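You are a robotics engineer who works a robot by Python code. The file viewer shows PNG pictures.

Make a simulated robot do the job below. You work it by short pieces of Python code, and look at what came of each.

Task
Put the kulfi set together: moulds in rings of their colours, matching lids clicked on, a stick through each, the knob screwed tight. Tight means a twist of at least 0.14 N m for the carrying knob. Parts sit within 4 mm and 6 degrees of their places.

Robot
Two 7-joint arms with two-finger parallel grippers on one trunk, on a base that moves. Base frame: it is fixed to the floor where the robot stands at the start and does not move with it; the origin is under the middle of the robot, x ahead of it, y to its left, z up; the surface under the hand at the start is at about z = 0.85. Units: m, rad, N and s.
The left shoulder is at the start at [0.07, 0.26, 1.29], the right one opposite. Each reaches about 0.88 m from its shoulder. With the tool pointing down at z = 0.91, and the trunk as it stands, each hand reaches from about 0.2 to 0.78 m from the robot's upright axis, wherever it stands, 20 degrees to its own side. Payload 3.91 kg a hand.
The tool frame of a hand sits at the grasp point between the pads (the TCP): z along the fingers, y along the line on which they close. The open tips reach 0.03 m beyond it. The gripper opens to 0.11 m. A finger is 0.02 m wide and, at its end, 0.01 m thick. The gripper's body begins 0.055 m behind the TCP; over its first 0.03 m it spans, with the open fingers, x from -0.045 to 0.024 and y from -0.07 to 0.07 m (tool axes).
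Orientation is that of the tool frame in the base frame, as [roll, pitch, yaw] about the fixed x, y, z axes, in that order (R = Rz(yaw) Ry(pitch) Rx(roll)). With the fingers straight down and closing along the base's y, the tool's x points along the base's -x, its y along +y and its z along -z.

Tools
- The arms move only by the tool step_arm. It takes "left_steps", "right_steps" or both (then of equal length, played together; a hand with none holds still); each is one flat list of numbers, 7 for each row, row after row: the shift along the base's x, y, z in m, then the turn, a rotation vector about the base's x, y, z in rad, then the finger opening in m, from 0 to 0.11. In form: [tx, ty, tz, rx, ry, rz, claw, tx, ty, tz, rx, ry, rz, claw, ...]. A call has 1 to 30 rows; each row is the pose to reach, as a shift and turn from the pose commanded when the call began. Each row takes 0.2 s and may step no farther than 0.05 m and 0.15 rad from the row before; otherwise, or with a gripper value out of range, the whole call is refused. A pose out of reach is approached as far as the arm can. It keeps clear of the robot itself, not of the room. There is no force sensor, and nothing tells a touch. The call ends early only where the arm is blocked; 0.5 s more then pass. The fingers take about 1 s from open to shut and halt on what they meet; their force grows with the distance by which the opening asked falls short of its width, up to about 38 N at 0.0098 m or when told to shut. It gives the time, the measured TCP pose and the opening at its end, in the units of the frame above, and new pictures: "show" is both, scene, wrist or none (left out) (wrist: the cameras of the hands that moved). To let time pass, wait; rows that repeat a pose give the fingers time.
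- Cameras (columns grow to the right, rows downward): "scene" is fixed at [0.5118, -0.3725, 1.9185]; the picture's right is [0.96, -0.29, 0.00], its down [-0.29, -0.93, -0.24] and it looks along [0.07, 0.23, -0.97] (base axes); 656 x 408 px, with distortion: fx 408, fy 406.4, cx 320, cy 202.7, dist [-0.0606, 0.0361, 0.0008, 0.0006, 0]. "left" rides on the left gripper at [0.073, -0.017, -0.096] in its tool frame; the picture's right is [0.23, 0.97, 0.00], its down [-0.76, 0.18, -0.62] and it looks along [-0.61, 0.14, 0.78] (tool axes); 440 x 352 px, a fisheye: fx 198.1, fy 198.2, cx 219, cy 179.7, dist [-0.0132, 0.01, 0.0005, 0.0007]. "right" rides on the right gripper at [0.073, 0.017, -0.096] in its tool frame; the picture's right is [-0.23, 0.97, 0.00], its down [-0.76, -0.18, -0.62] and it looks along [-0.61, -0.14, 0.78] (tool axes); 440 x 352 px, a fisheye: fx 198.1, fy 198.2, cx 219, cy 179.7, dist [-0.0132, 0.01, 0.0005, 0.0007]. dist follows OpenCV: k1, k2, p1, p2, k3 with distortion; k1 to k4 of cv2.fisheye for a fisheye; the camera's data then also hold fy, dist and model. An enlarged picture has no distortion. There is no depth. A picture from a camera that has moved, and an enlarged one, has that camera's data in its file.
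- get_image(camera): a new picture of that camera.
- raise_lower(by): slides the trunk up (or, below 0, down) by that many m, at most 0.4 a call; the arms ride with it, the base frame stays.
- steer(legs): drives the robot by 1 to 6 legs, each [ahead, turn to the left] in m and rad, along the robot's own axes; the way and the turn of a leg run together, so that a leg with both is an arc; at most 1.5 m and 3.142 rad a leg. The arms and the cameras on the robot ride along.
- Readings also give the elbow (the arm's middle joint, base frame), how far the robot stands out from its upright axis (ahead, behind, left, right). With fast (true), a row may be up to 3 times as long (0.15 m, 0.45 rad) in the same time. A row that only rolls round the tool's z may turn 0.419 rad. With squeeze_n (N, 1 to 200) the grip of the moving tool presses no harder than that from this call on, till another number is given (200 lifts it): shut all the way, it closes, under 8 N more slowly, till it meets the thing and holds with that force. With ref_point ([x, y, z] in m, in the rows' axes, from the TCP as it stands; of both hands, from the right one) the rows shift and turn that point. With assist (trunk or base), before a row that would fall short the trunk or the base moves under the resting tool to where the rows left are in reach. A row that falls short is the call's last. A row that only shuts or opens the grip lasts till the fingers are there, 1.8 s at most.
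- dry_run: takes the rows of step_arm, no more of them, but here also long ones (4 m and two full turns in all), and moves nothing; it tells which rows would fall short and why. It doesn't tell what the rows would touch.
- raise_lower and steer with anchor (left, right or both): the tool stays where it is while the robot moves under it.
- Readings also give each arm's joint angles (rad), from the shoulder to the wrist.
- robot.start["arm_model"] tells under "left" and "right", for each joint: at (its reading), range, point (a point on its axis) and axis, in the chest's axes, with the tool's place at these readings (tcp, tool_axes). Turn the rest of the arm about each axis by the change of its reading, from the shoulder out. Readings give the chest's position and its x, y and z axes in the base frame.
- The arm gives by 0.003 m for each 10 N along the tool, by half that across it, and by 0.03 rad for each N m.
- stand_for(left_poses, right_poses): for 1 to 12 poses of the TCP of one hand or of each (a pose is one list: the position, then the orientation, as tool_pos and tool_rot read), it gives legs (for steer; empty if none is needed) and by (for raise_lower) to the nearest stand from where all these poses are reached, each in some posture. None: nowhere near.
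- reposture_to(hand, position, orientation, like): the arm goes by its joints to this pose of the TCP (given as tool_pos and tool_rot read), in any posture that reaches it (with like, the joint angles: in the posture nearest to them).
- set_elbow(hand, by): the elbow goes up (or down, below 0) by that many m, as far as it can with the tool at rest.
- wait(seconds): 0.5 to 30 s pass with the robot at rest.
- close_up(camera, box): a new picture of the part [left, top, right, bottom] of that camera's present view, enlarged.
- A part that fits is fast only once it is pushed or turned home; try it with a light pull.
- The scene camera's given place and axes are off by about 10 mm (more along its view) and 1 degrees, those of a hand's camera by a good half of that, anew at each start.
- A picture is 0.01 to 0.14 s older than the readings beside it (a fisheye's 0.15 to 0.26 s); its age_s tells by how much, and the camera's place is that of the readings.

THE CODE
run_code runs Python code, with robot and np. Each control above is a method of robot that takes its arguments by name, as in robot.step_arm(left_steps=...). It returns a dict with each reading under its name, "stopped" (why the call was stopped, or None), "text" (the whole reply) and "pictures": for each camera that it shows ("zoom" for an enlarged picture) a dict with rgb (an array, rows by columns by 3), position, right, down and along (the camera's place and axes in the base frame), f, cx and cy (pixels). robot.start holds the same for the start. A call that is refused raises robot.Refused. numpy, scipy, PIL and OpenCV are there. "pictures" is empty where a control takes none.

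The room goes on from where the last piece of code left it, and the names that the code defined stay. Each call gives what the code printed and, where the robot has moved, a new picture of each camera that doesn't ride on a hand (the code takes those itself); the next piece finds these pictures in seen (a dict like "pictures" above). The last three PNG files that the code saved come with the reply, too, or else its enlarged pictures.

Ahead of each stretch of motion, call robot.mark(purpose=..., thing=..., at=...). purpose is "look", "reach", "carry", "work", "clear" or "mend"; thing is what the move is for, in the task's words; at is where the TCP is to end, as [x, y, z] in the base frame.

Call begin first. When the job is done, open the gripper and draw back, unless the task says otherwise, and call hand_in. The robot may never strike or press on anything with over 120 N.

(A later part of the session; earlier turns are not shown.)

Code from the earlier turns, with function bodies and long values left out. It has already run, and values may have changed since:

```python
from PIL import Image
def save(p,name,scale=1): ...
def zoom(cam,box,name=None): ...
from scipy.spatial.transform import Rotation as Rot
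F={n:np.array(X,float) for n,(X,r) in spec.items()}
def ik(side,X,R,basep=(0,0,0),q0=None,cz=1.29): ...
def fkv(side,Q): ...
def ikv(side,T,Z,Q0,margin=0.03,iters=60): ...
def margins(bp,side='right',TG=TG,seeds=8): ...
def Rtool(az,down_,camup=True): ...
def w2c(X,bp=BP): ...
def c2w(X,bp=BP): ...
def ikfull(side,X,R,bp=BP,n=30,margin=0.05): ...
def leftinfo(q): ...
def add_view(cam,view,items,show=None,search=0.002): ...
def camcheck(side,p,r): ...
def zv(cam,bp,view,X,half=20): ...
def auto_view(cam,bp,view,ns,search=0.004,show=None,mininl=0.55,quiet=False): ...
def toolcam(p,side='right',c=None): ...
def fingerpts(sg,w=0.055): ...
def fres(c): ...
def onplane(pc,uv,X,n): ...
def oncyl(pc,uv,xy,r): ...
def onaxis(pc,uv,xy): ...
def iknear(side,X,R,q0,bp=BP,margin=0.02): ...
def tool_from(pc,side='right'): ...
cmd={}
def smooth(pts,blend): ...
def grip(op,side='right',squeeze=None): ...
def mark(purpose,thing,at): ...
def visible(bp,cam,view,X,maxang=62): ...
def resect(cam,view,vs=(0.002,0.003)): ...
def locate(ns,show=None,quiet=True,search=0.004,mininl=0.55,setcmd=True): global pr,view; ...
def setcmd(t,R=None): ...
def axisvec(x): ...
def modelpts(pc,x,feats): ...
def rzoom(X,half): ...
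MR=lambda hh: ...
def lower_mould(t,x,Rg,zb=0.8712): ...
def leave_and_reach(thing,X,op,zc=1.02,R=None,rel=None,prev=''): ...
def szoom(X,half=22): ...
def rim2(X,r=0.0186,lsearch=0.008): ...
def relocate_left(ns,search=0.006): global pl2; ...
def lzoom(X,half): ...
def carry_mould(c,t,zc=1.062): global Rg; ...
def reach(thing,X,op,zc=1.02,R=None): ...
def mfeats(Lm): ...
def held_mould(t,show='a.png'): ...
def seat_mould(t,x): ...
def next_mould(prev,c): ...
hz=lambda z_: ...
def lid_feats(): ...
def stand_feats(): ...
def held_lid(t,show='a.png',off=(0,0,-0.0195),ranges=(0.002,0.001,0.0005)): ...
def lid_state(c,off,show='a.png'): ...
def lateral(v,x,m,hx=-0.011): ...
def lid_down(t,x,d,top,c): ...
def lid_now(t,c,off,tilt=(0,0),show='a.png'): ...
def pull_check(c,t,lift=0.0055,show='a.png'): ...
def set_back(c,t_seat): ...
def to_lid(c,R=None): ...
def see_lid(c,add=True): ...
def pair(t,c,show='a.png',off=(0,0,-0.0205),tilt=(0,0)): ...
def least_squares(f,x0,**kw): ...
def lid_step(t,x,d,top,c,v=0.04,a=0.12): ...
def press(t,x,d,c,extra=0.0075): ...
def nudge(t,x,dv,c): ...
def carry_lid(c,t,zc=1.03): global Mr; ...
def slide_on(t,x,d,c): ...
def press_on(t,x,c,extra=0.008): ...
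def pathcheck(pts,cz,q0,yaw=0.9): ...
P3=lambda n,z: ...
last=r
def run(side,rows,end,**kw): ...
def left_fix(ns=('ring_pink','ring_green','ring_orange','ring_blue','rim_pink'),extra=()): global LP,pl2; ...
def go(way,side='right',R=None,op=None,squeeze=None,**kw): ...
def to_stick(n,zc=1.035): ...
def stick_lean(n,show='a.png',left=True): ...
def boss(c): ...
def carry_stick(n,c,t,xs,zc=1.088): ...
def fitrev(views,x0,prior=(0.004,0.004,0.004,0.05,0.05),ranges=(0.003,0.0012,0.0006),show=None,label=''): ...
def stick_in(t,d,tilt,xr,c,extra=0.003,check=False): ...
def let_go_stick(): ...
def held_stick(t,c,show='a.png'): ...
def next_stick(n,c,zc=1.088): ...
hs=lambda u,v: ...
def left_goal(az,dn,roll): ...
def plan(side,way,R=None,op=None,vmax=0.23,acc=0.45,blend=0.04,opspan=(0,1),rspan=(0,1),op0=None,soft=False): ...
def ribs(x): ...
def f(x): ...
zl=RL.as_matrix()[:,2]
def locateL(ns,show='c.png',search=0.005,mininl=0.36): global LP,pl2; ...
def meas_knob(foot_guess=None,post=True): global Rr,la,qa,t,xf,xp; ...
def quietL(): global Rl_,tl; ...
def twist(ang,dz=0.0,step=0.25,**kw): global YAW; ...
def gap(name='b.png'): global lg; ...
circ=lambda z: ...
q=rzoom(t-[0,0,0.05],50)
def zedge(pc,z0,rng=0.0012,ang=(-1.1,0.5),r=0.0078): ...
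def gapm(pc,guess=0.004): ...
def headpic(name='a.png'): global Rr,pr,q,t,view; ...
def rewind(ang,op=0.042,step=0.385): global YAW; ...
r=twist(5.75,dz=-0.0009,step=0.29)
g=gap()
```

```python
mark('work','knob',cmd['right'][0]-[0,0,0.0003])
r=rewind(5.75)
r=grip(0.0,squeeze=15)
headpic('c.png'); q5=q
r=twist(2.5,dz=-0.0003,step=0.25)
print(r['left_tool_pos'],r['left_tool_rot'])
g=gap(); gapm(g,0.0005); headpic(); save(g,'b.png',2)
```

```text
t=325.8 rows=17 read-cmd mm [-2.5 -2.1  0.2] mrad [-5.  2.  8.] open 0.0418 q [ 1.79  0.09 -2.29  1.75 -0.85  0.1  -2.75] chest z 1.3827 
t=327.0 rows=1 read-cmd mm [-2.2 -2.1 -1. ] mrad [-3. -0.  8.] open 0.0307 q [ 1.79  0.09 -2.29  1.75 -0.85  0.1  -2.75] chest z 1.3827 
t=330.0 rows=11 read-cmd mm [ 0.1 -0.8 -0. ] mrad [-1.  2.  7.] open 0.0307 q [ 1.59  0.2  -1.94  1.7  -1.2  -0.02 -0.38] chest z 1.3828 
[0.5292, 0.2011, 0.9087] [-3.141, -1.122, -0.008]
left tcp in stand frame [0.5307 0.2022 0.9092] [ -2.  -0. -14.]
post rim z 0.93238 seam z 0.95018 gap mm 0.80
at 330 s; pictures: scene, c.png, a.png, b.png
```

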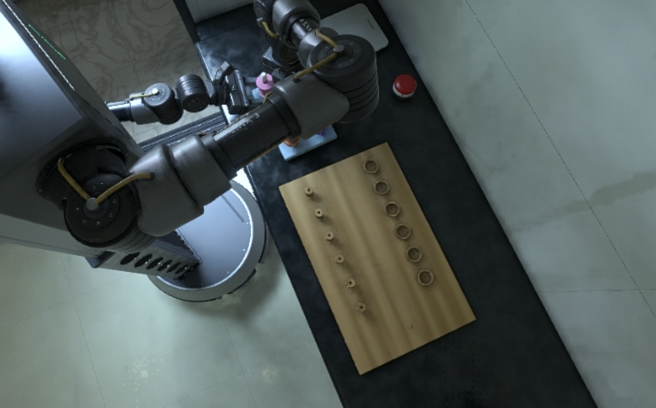

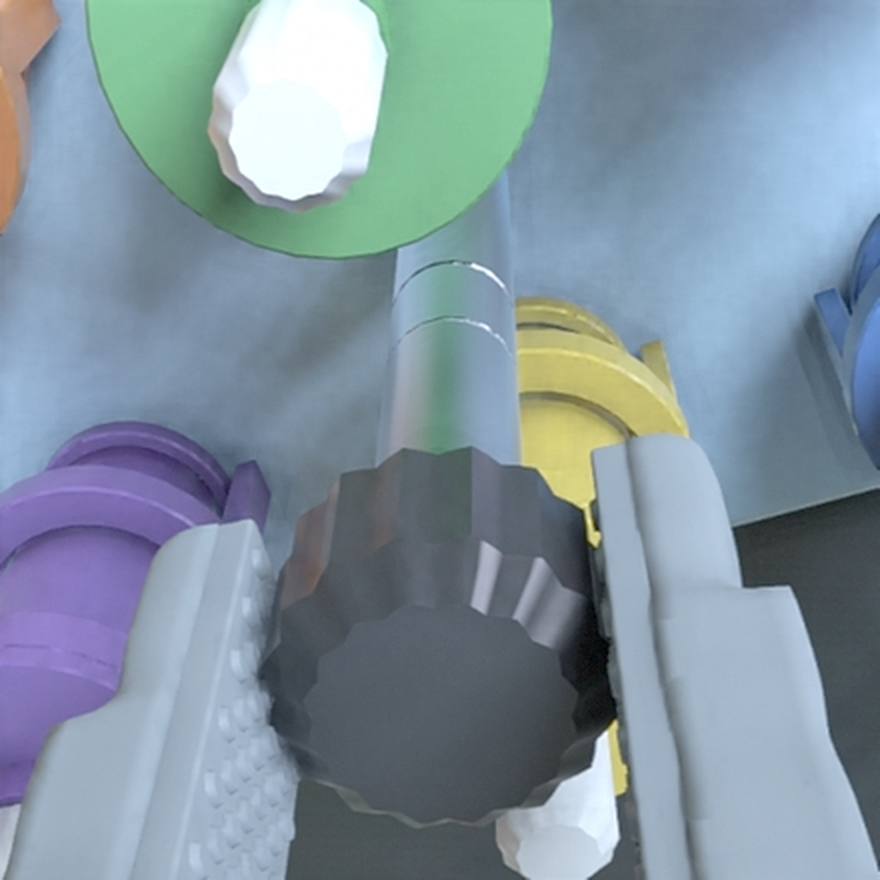

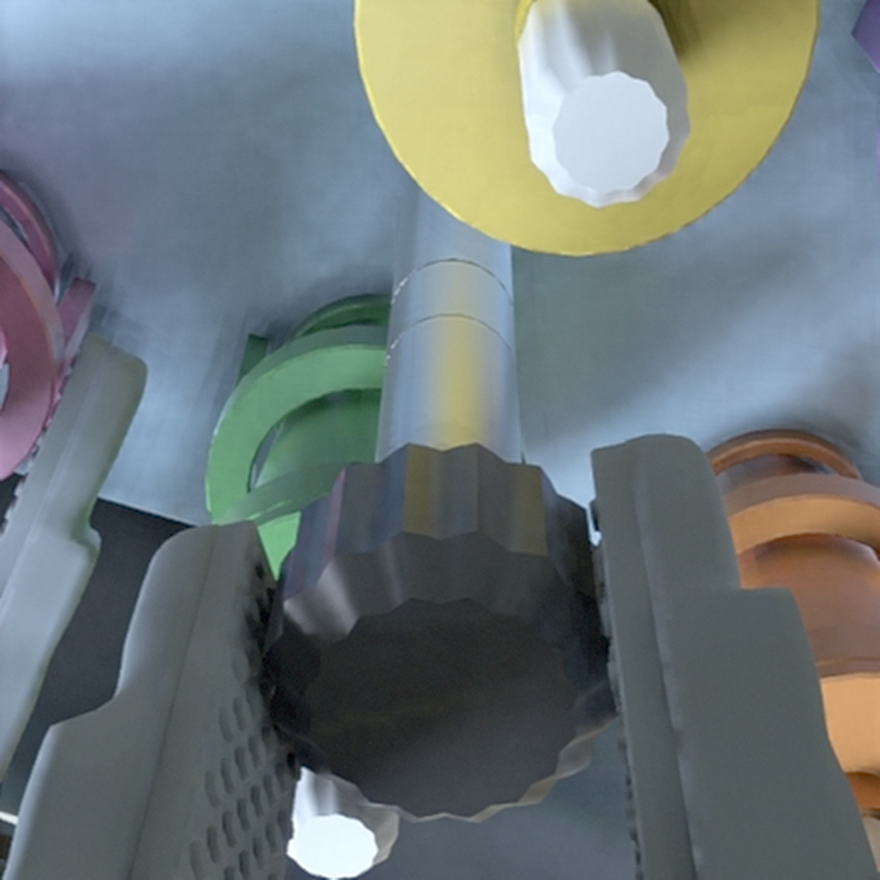

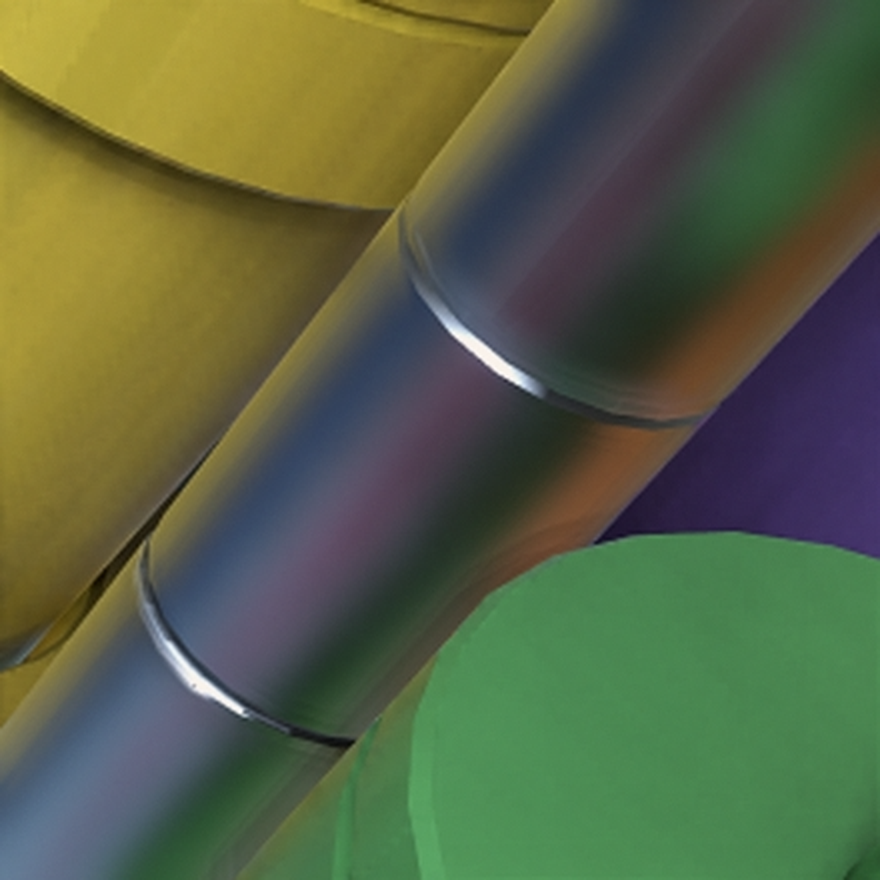

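```python
q5b=q
r=twist(1.0,dz=0.0,step=0.2)
print(r['left_tool_pos'],r['left_tool_rot'])
g=gap(); gapm(g,0.0005); headpic(); save(g,'b.png',2)
```

```text
t=331.6 rows=6 read-cmd mm [-1.8 -1.7  0.5] mrad [-5. -3. 13.] open 0.0313 q [ 1.57  0.21 -1.89  1.7  -1.26 -0.04  0.6 ] chest z 1.3804 
[0.5292, 0.2011, 0.9086] [-3.141, -1.12, -0.006]
left tcp in stand frame [0.5308 0.2022 0.9091] [ -2.  -0. -14.]
post rim z 0.93240 seam z 0.95022 gap mm 0.82
at 332 s; pictures: scene, a.png, b.png
```

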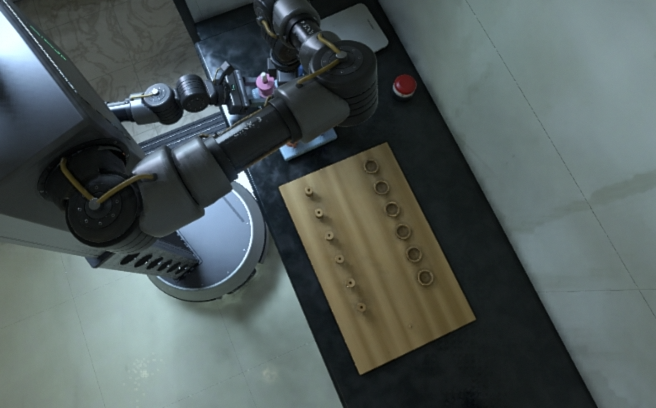

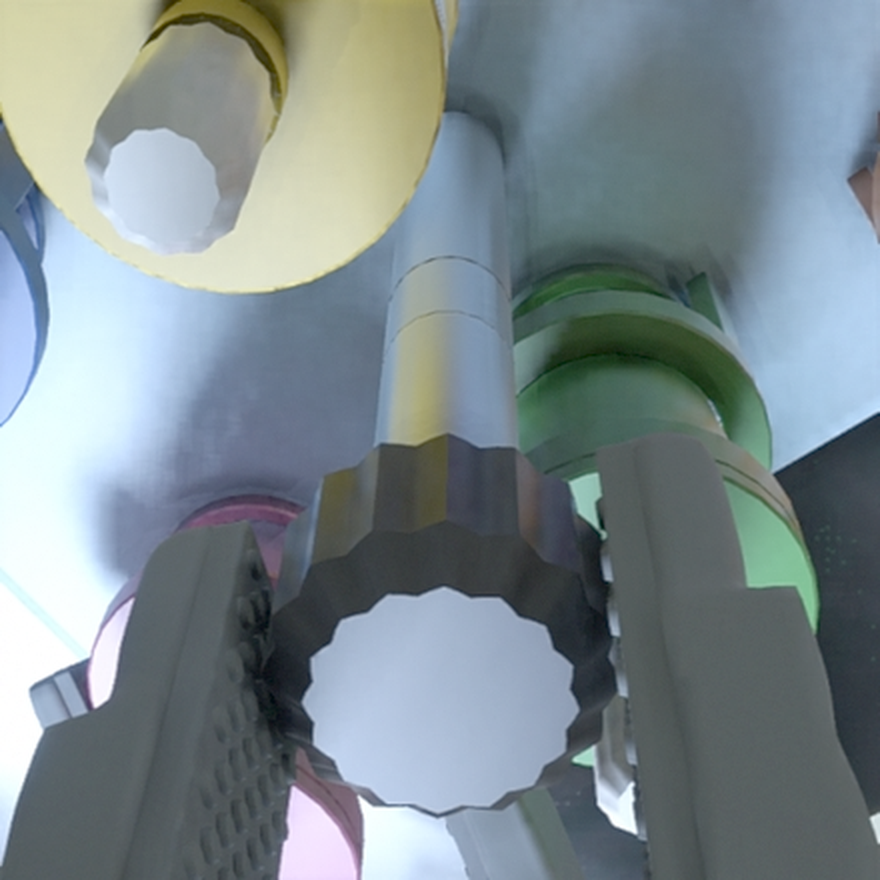

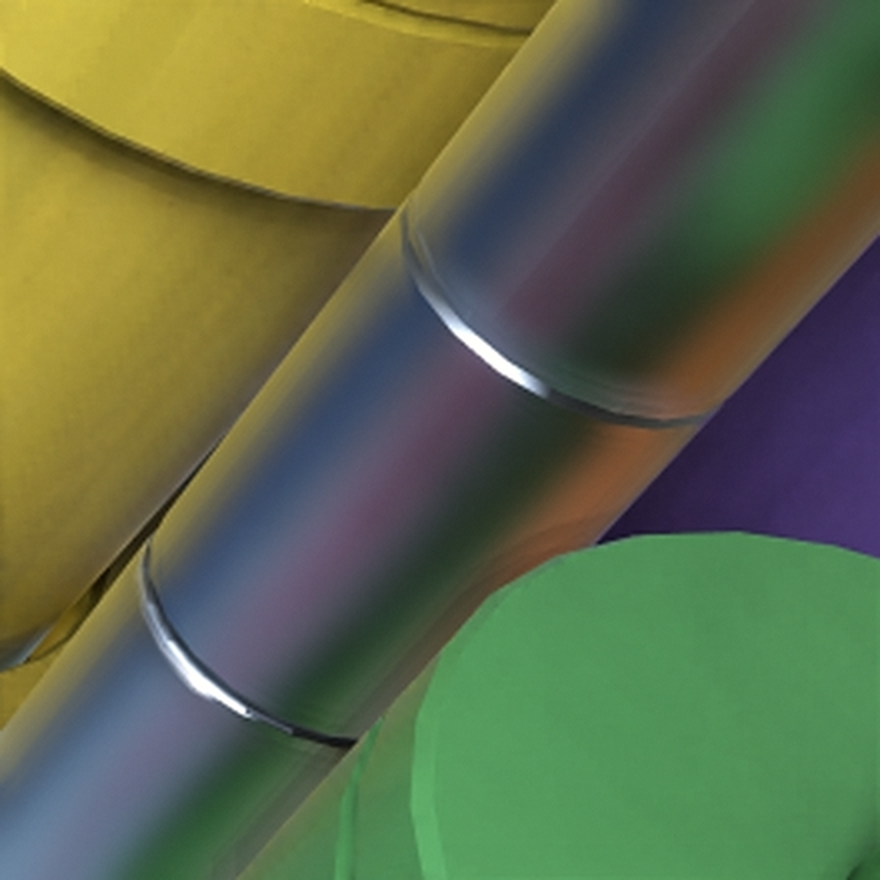

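```python
q5c=q
t0,R0_=locate(['top_green','top_blue','top_orange','top_pink','top_purple','top_yellow'],mininl=0.45)
e0=(Rot.from_euler('xyz',last['right_tool_rot'])*cmd['right'][1].inv()).as_rotvec()[2]; j0=last['right_joint angles']
mark('work','knob',cmd['right'][0])
r=twist(0.3,dz=0.0,step=0.075,squeeze_n=25)
print(r['text'])
t1,R1_=locate(['top_green','top_blue','top_orange','top_pink','top_purple','top_yellow'],mininl=0.45)
print('hand turned in the stand frame',(R1_*R0_.inv()).as_rotvec())
g=gap(); gapm(g,0.0005); headpic(); save(g,'b.png',2)
```

```text
view 123 res mm {'top_blue': 0.14, 'top_orange': 0.24, 'top_purple': 0.62, 'top_yellow': 0.1}
  tcp [0.6013 0.1339 1.0276] seen-cmd mm [ 0.4 -1.1 -0.9] mrad [-9.  1. 53.] seen-read [ 2.1  0.6 -1.4]
t=333.0 rows=5 read-cmd mm [-1.3 -1.8  0.5] mrad [-4.  1. 22.] open 0.0309 q [ 1.59  0.21 -1.92  1.7  -1.23 -0.02  0.9 ] chest z 1.3798 
time: 333.0
left_tool_pos: [0.5291, 0.2012, 0.9087]
left_tool_rot: [-3.141, -1.12, -0.006]
left_opening: 0.0499
left_joint angles: [-0.213, -0.127, -0.499, 1.752, 0.155, -0.48, 2.901]
left_elbow: [0.0498, 0.2115, 1.0081]
right_tool_pos: [0.5997, 0.1332, 1.029]
right_tool_rot: [3.138, -0.001, -0.57]
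right_opening: 0.0309
right_joint angles: [1.59, 0.209, -1.923, 1.705, -1.227, -0.023, 0.902]
right_elbow: [0.6456, -0.0767, 1.3788]
right joints allow a turn about the tool's z of: [2.094, -4.014]
trunk travel left (down, up): [-0.893, 0.047]
robot x, y, heading: [0.1116, 0.0236, 0.41]
stands out: [0.551, 0.284, 0.323, 0.377]
chest position: [0.1126, 0.0227, 1.3798]
chest axes: [[0.9153, 0.4029, 0.0001], [-0.4029, 0.9153, 0.0002], [0.0, -0.0002, 1.0]]
view 124 res mm {'top_green': 0.08, 'top_blue': 0.22, 'top_orange': 0.16, 'top_pink': 0.09, 'top_purple': 0.42, 'top_yellow': 0.1}
  tcp [0.6017 0.1333 1.0278] seen-cmd mm [ 0.7 -1.7 -0.7] mrad [-6.  8. 16.] seen-read [ 2.   0.1 -1.2]
hand turned in the stand frame [ 0.001   0.0047 -0.337 ]
left tcp in stand frame [0.5308 0.2022 0.9091] [ -2.  -0. -13.]
post rim z 0.93240 seam z 0.95022 gap mm 0.82
at 333 s; pictures: scene, a.png, b.png
```

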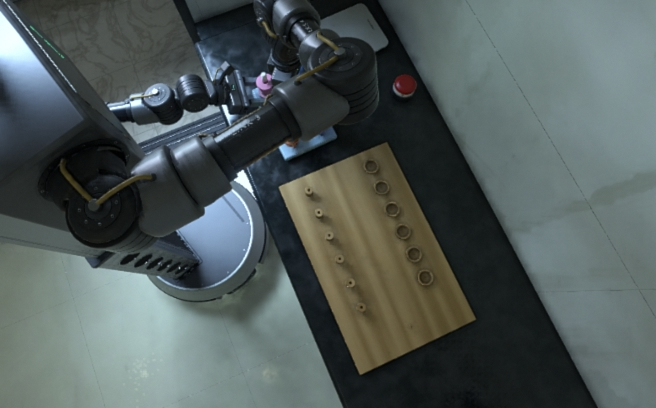

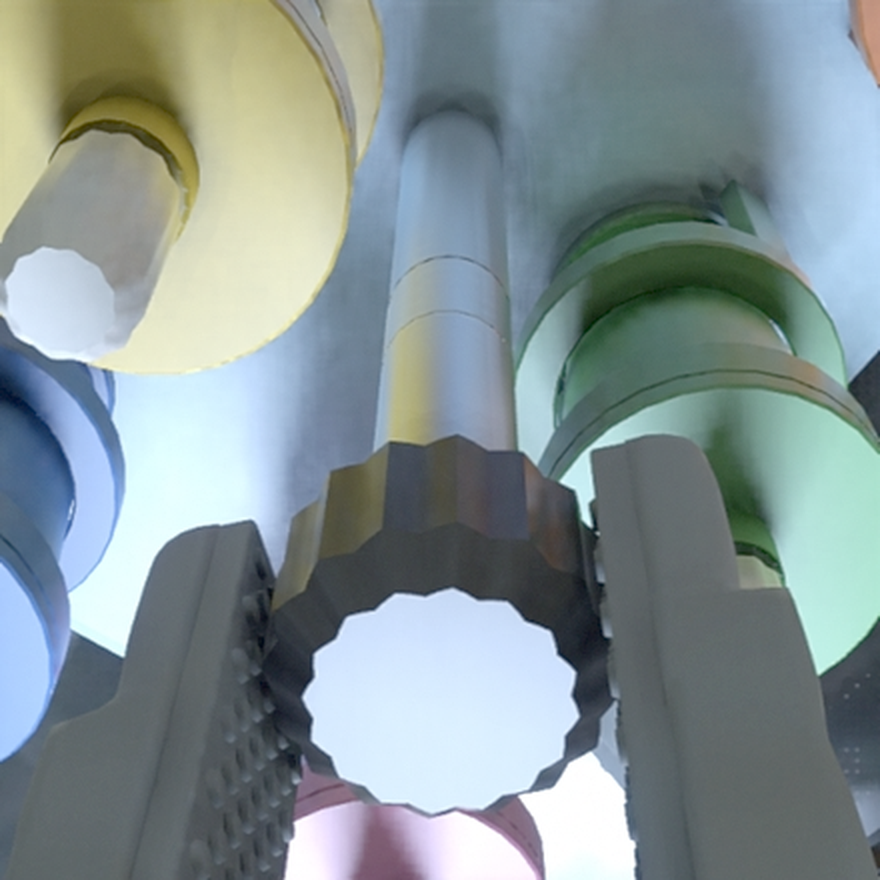

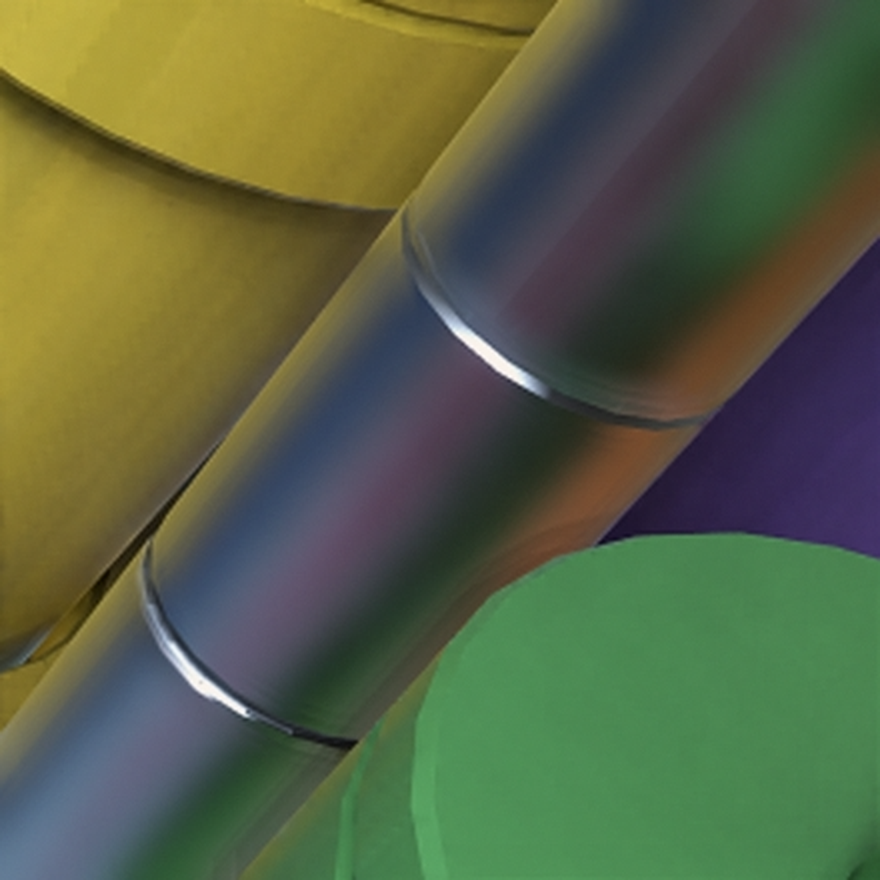

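```python
p0=cmd['right'][0].copy()
end=np.array([0.65,-0.20,1.13])
rows,e_=plan('right',[p0+[0,0,0.09],end],None,0.048,blend=0.04,op0=None)
print(robot.dry_run(right_steps=[float(v) for v in rows.ravel()])['text'])
mark('clear','knob',end)
r=grip(0.048)
r=go([p0+[0,0,0.09],end],blend=0.04)
g=gap(); gapm(g,0.0005); save(g,'b.png',2)
pL=cmd['left'][0].copy(); endL=pL-zl*0.13
mark('clear','stand',endL)
r=grip(0.062,side='left')
r=go([endL],side='left',vmax=0.15)
print(r['text'])
b=szoom(F['ring_stud'],50); save(b,'a.png',2)
pl2=robot.get_image(camera='left')['pictures']['left']; save(pl2,'c.png',2)
```

```text
every row is in reach
t=333.8 rows=1 read-cmd mm [-0.4 -1.2 -0.2] mrad [-4.  2.  2.] open 0.0478 q [ 1.59  0.21 -1.92  1.7  -1.23 -0.02  0.92] chest z 1.38 
t=336.7 rows=12 read-cmd mm [-2.3 -1.4 -0.1] mrad [-3.  3.  2.] open 0.0478 q [ 2.03  1.13 -2.14  2.18 -1.34  0.07  0.44] chest z 1.3835 
left tcp in stand frame [0.5307 0.2022 0.9091] [ -3.  -1. -14.]
post rim z 0.93242 seam z 0.95024 gap mm 0.82
t=337.3 rows=1 read-cmd mm [-0.7 -1.4 -0.6] mrad [-1. -2. -4.] open 0.0621 q [-0.21 -0.13 -0.5   1.74  0.16 -0.46  2.9 ] chest z 1.3835 
t=339.0 rows=6 read-cmd mm [-1.  -0.5 -0.7] mrad [-1. -2. -4.] open 0.0621 q [-0.52 -0.02 -0.54  2.15  0.19 -0.55  2.82] chest z 1.3836 
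time: 339.0
left_tool_pos: [0.4124, 0.2012, 0.9645]
left_tool_rot: [3.14, -1.123, -0.003]
left_opening: 0.0621
left_joint angles: [-0.515, -0.017, -0.539, 2.149, 0.192, -0.548, 2.82]
left_elbow: [-0.0714, 0.2013, 1.0411]
right_tool_pos: [0.6482, -0.2011, 1.1296]
right_tool_rot: [3.137, -0.001, -0.59]
right_opening: 0.0478
right_joint angles: [2.021, 1.122, -2.145, 2.176, -1.333, 0.068, 0.44]
right_elbow: [0.5769, -0.4154, 1.4506]
left joints allow a turn about the tool's z of: [5.934, -0.175]
trunk travel left (down, up): [-0.893, 0.047]
robot x, y, heading: [0.1116, 0.0236, 0.41]
stands out: [0.46, 0.284, 0.325, 0.668]
chest position: [0.1113, 0.0227, 1.3836]
chest axes: [[0.9152, 0.4029, -0.0002], [-0.4029, 0.9152, 0.0003], [0.0003, -0.0002, 1.0]]
at 339 s; pictures: scene, b.png, a.png, c.png
```

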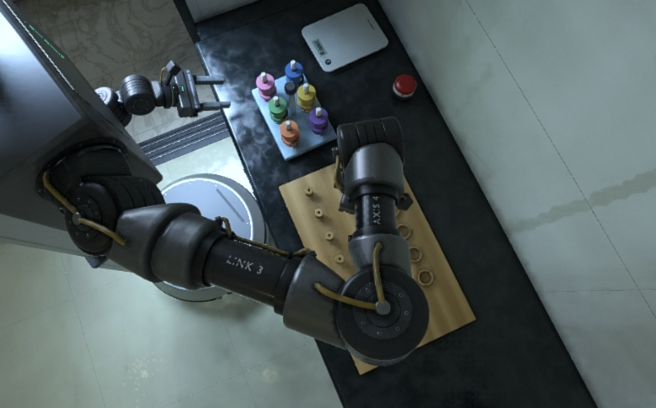

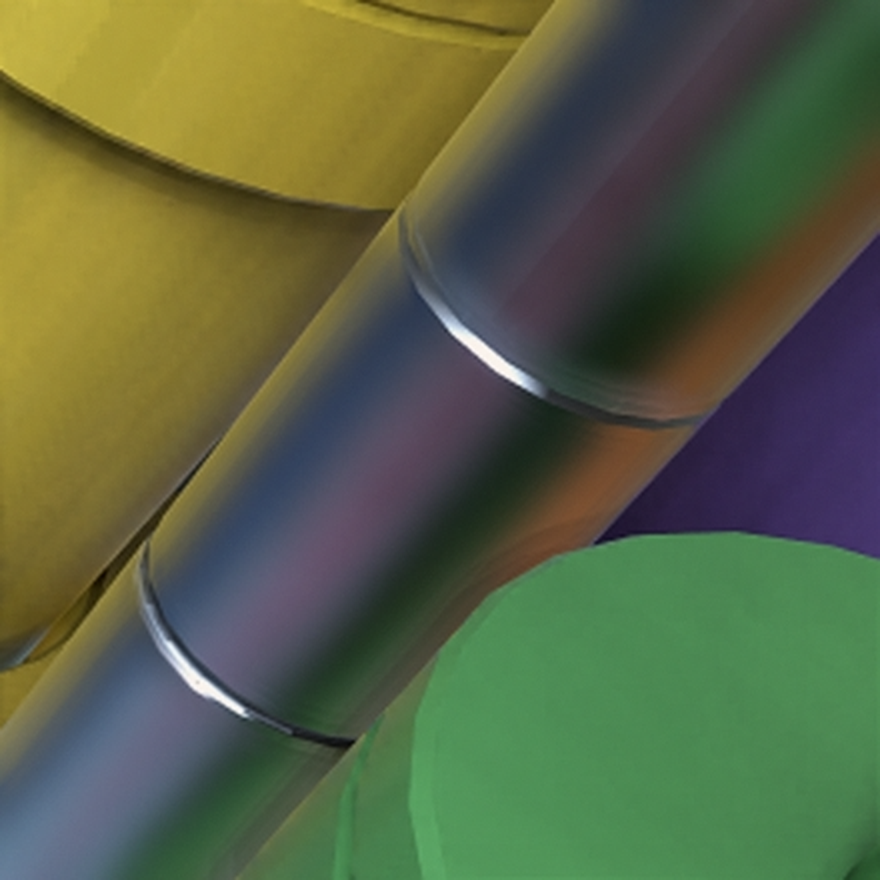

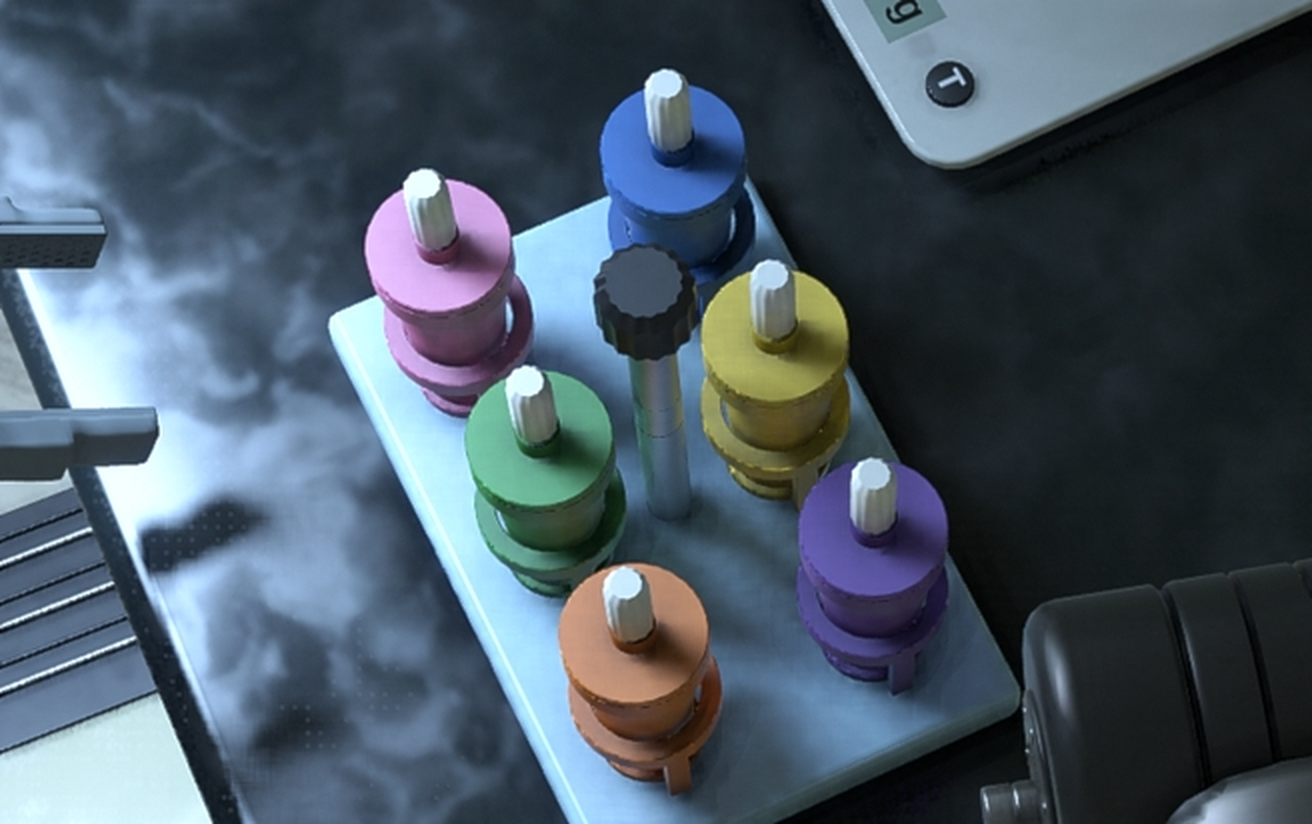

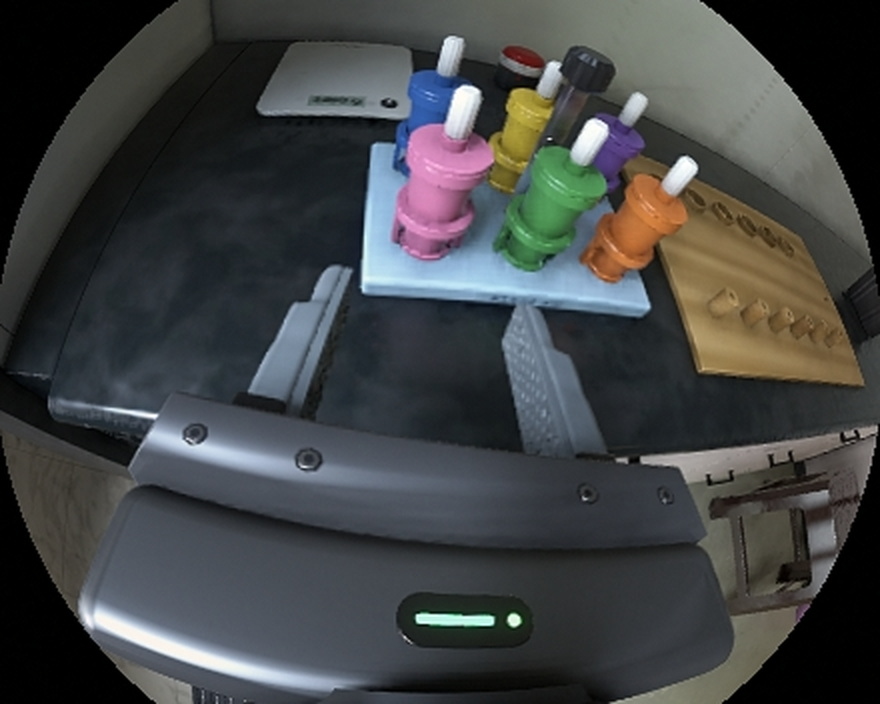

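```python
a=zoom('left',[175,5,355,165]); save(a,'a.png',2)
s0=robot.start['pictures']['scene']['rgb']; s1=robot.get_image(camera='scene')['pictures']['scene']['rgb']
Image.fromarray(np.hstack([s0[:,180:520],s1[:,180:520]])).resize((1360,816),Image.LANCZOS).save('b.png')
quietL()
for c in ['pink','green','orange','blue','yellow']:
    print(c,((F['top_'+c]-F['ring_'+c])*1000).round(1))
```

```text
left tcp in stand frame [0.4129 0.2034 0.9653] [-1. -1. -9.]
pink [-0.8  0.7 45.9]
green [ 0.7 -0.7 46.2]
orange [-0.6 -0.1 45.9]
blue [-0.3 -0.3 45.5]
yellow [ 1.  -0.4 46.2]
at 339 s; pictures: a.png, b.png
```

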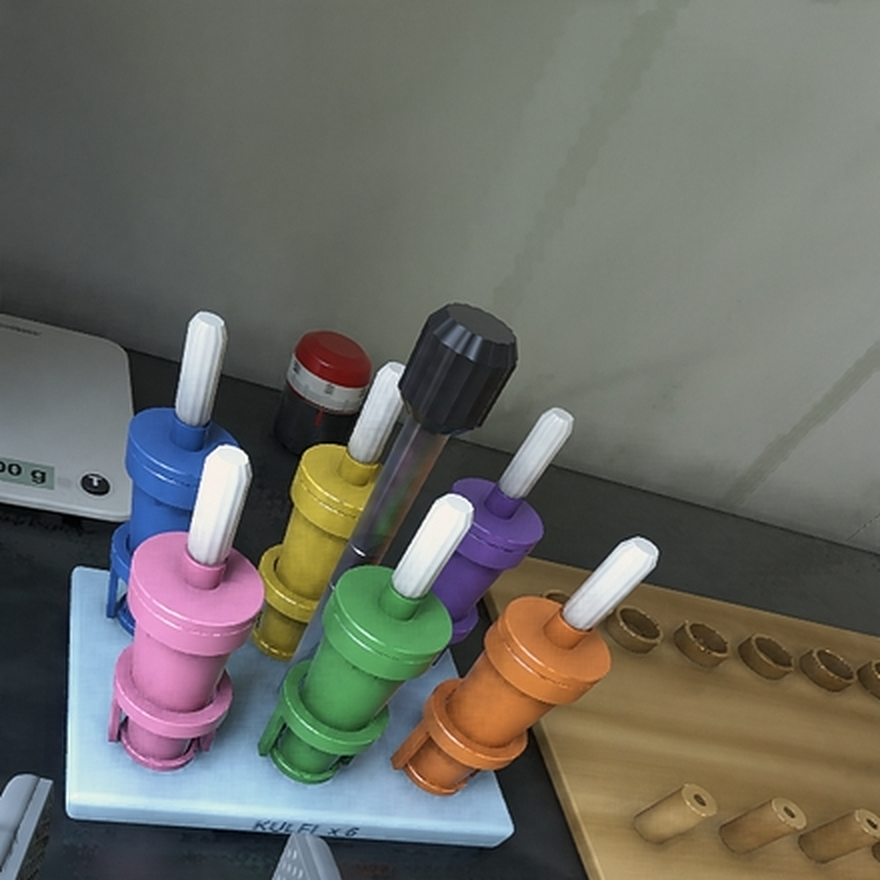

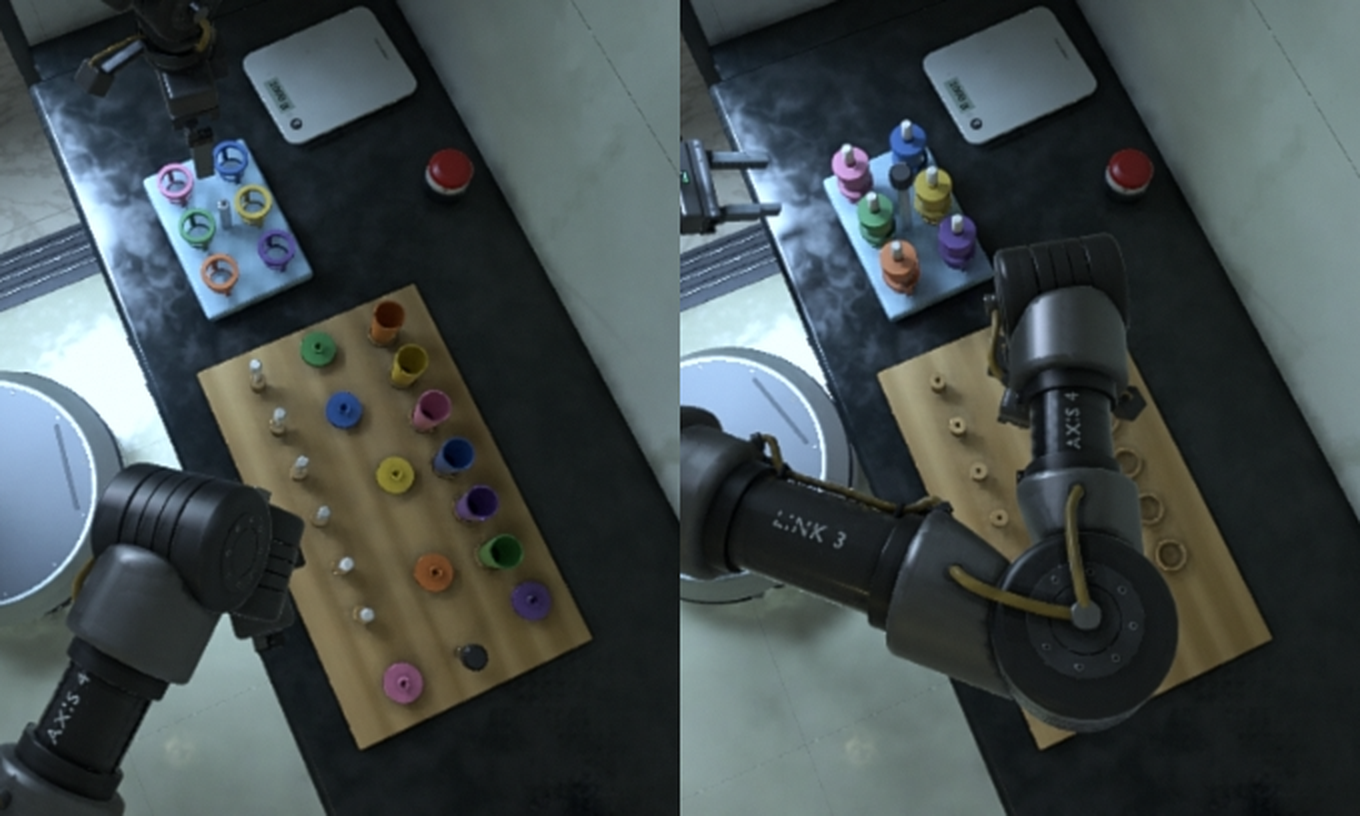

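Request:
hand_in()

```text
Handed in.
```

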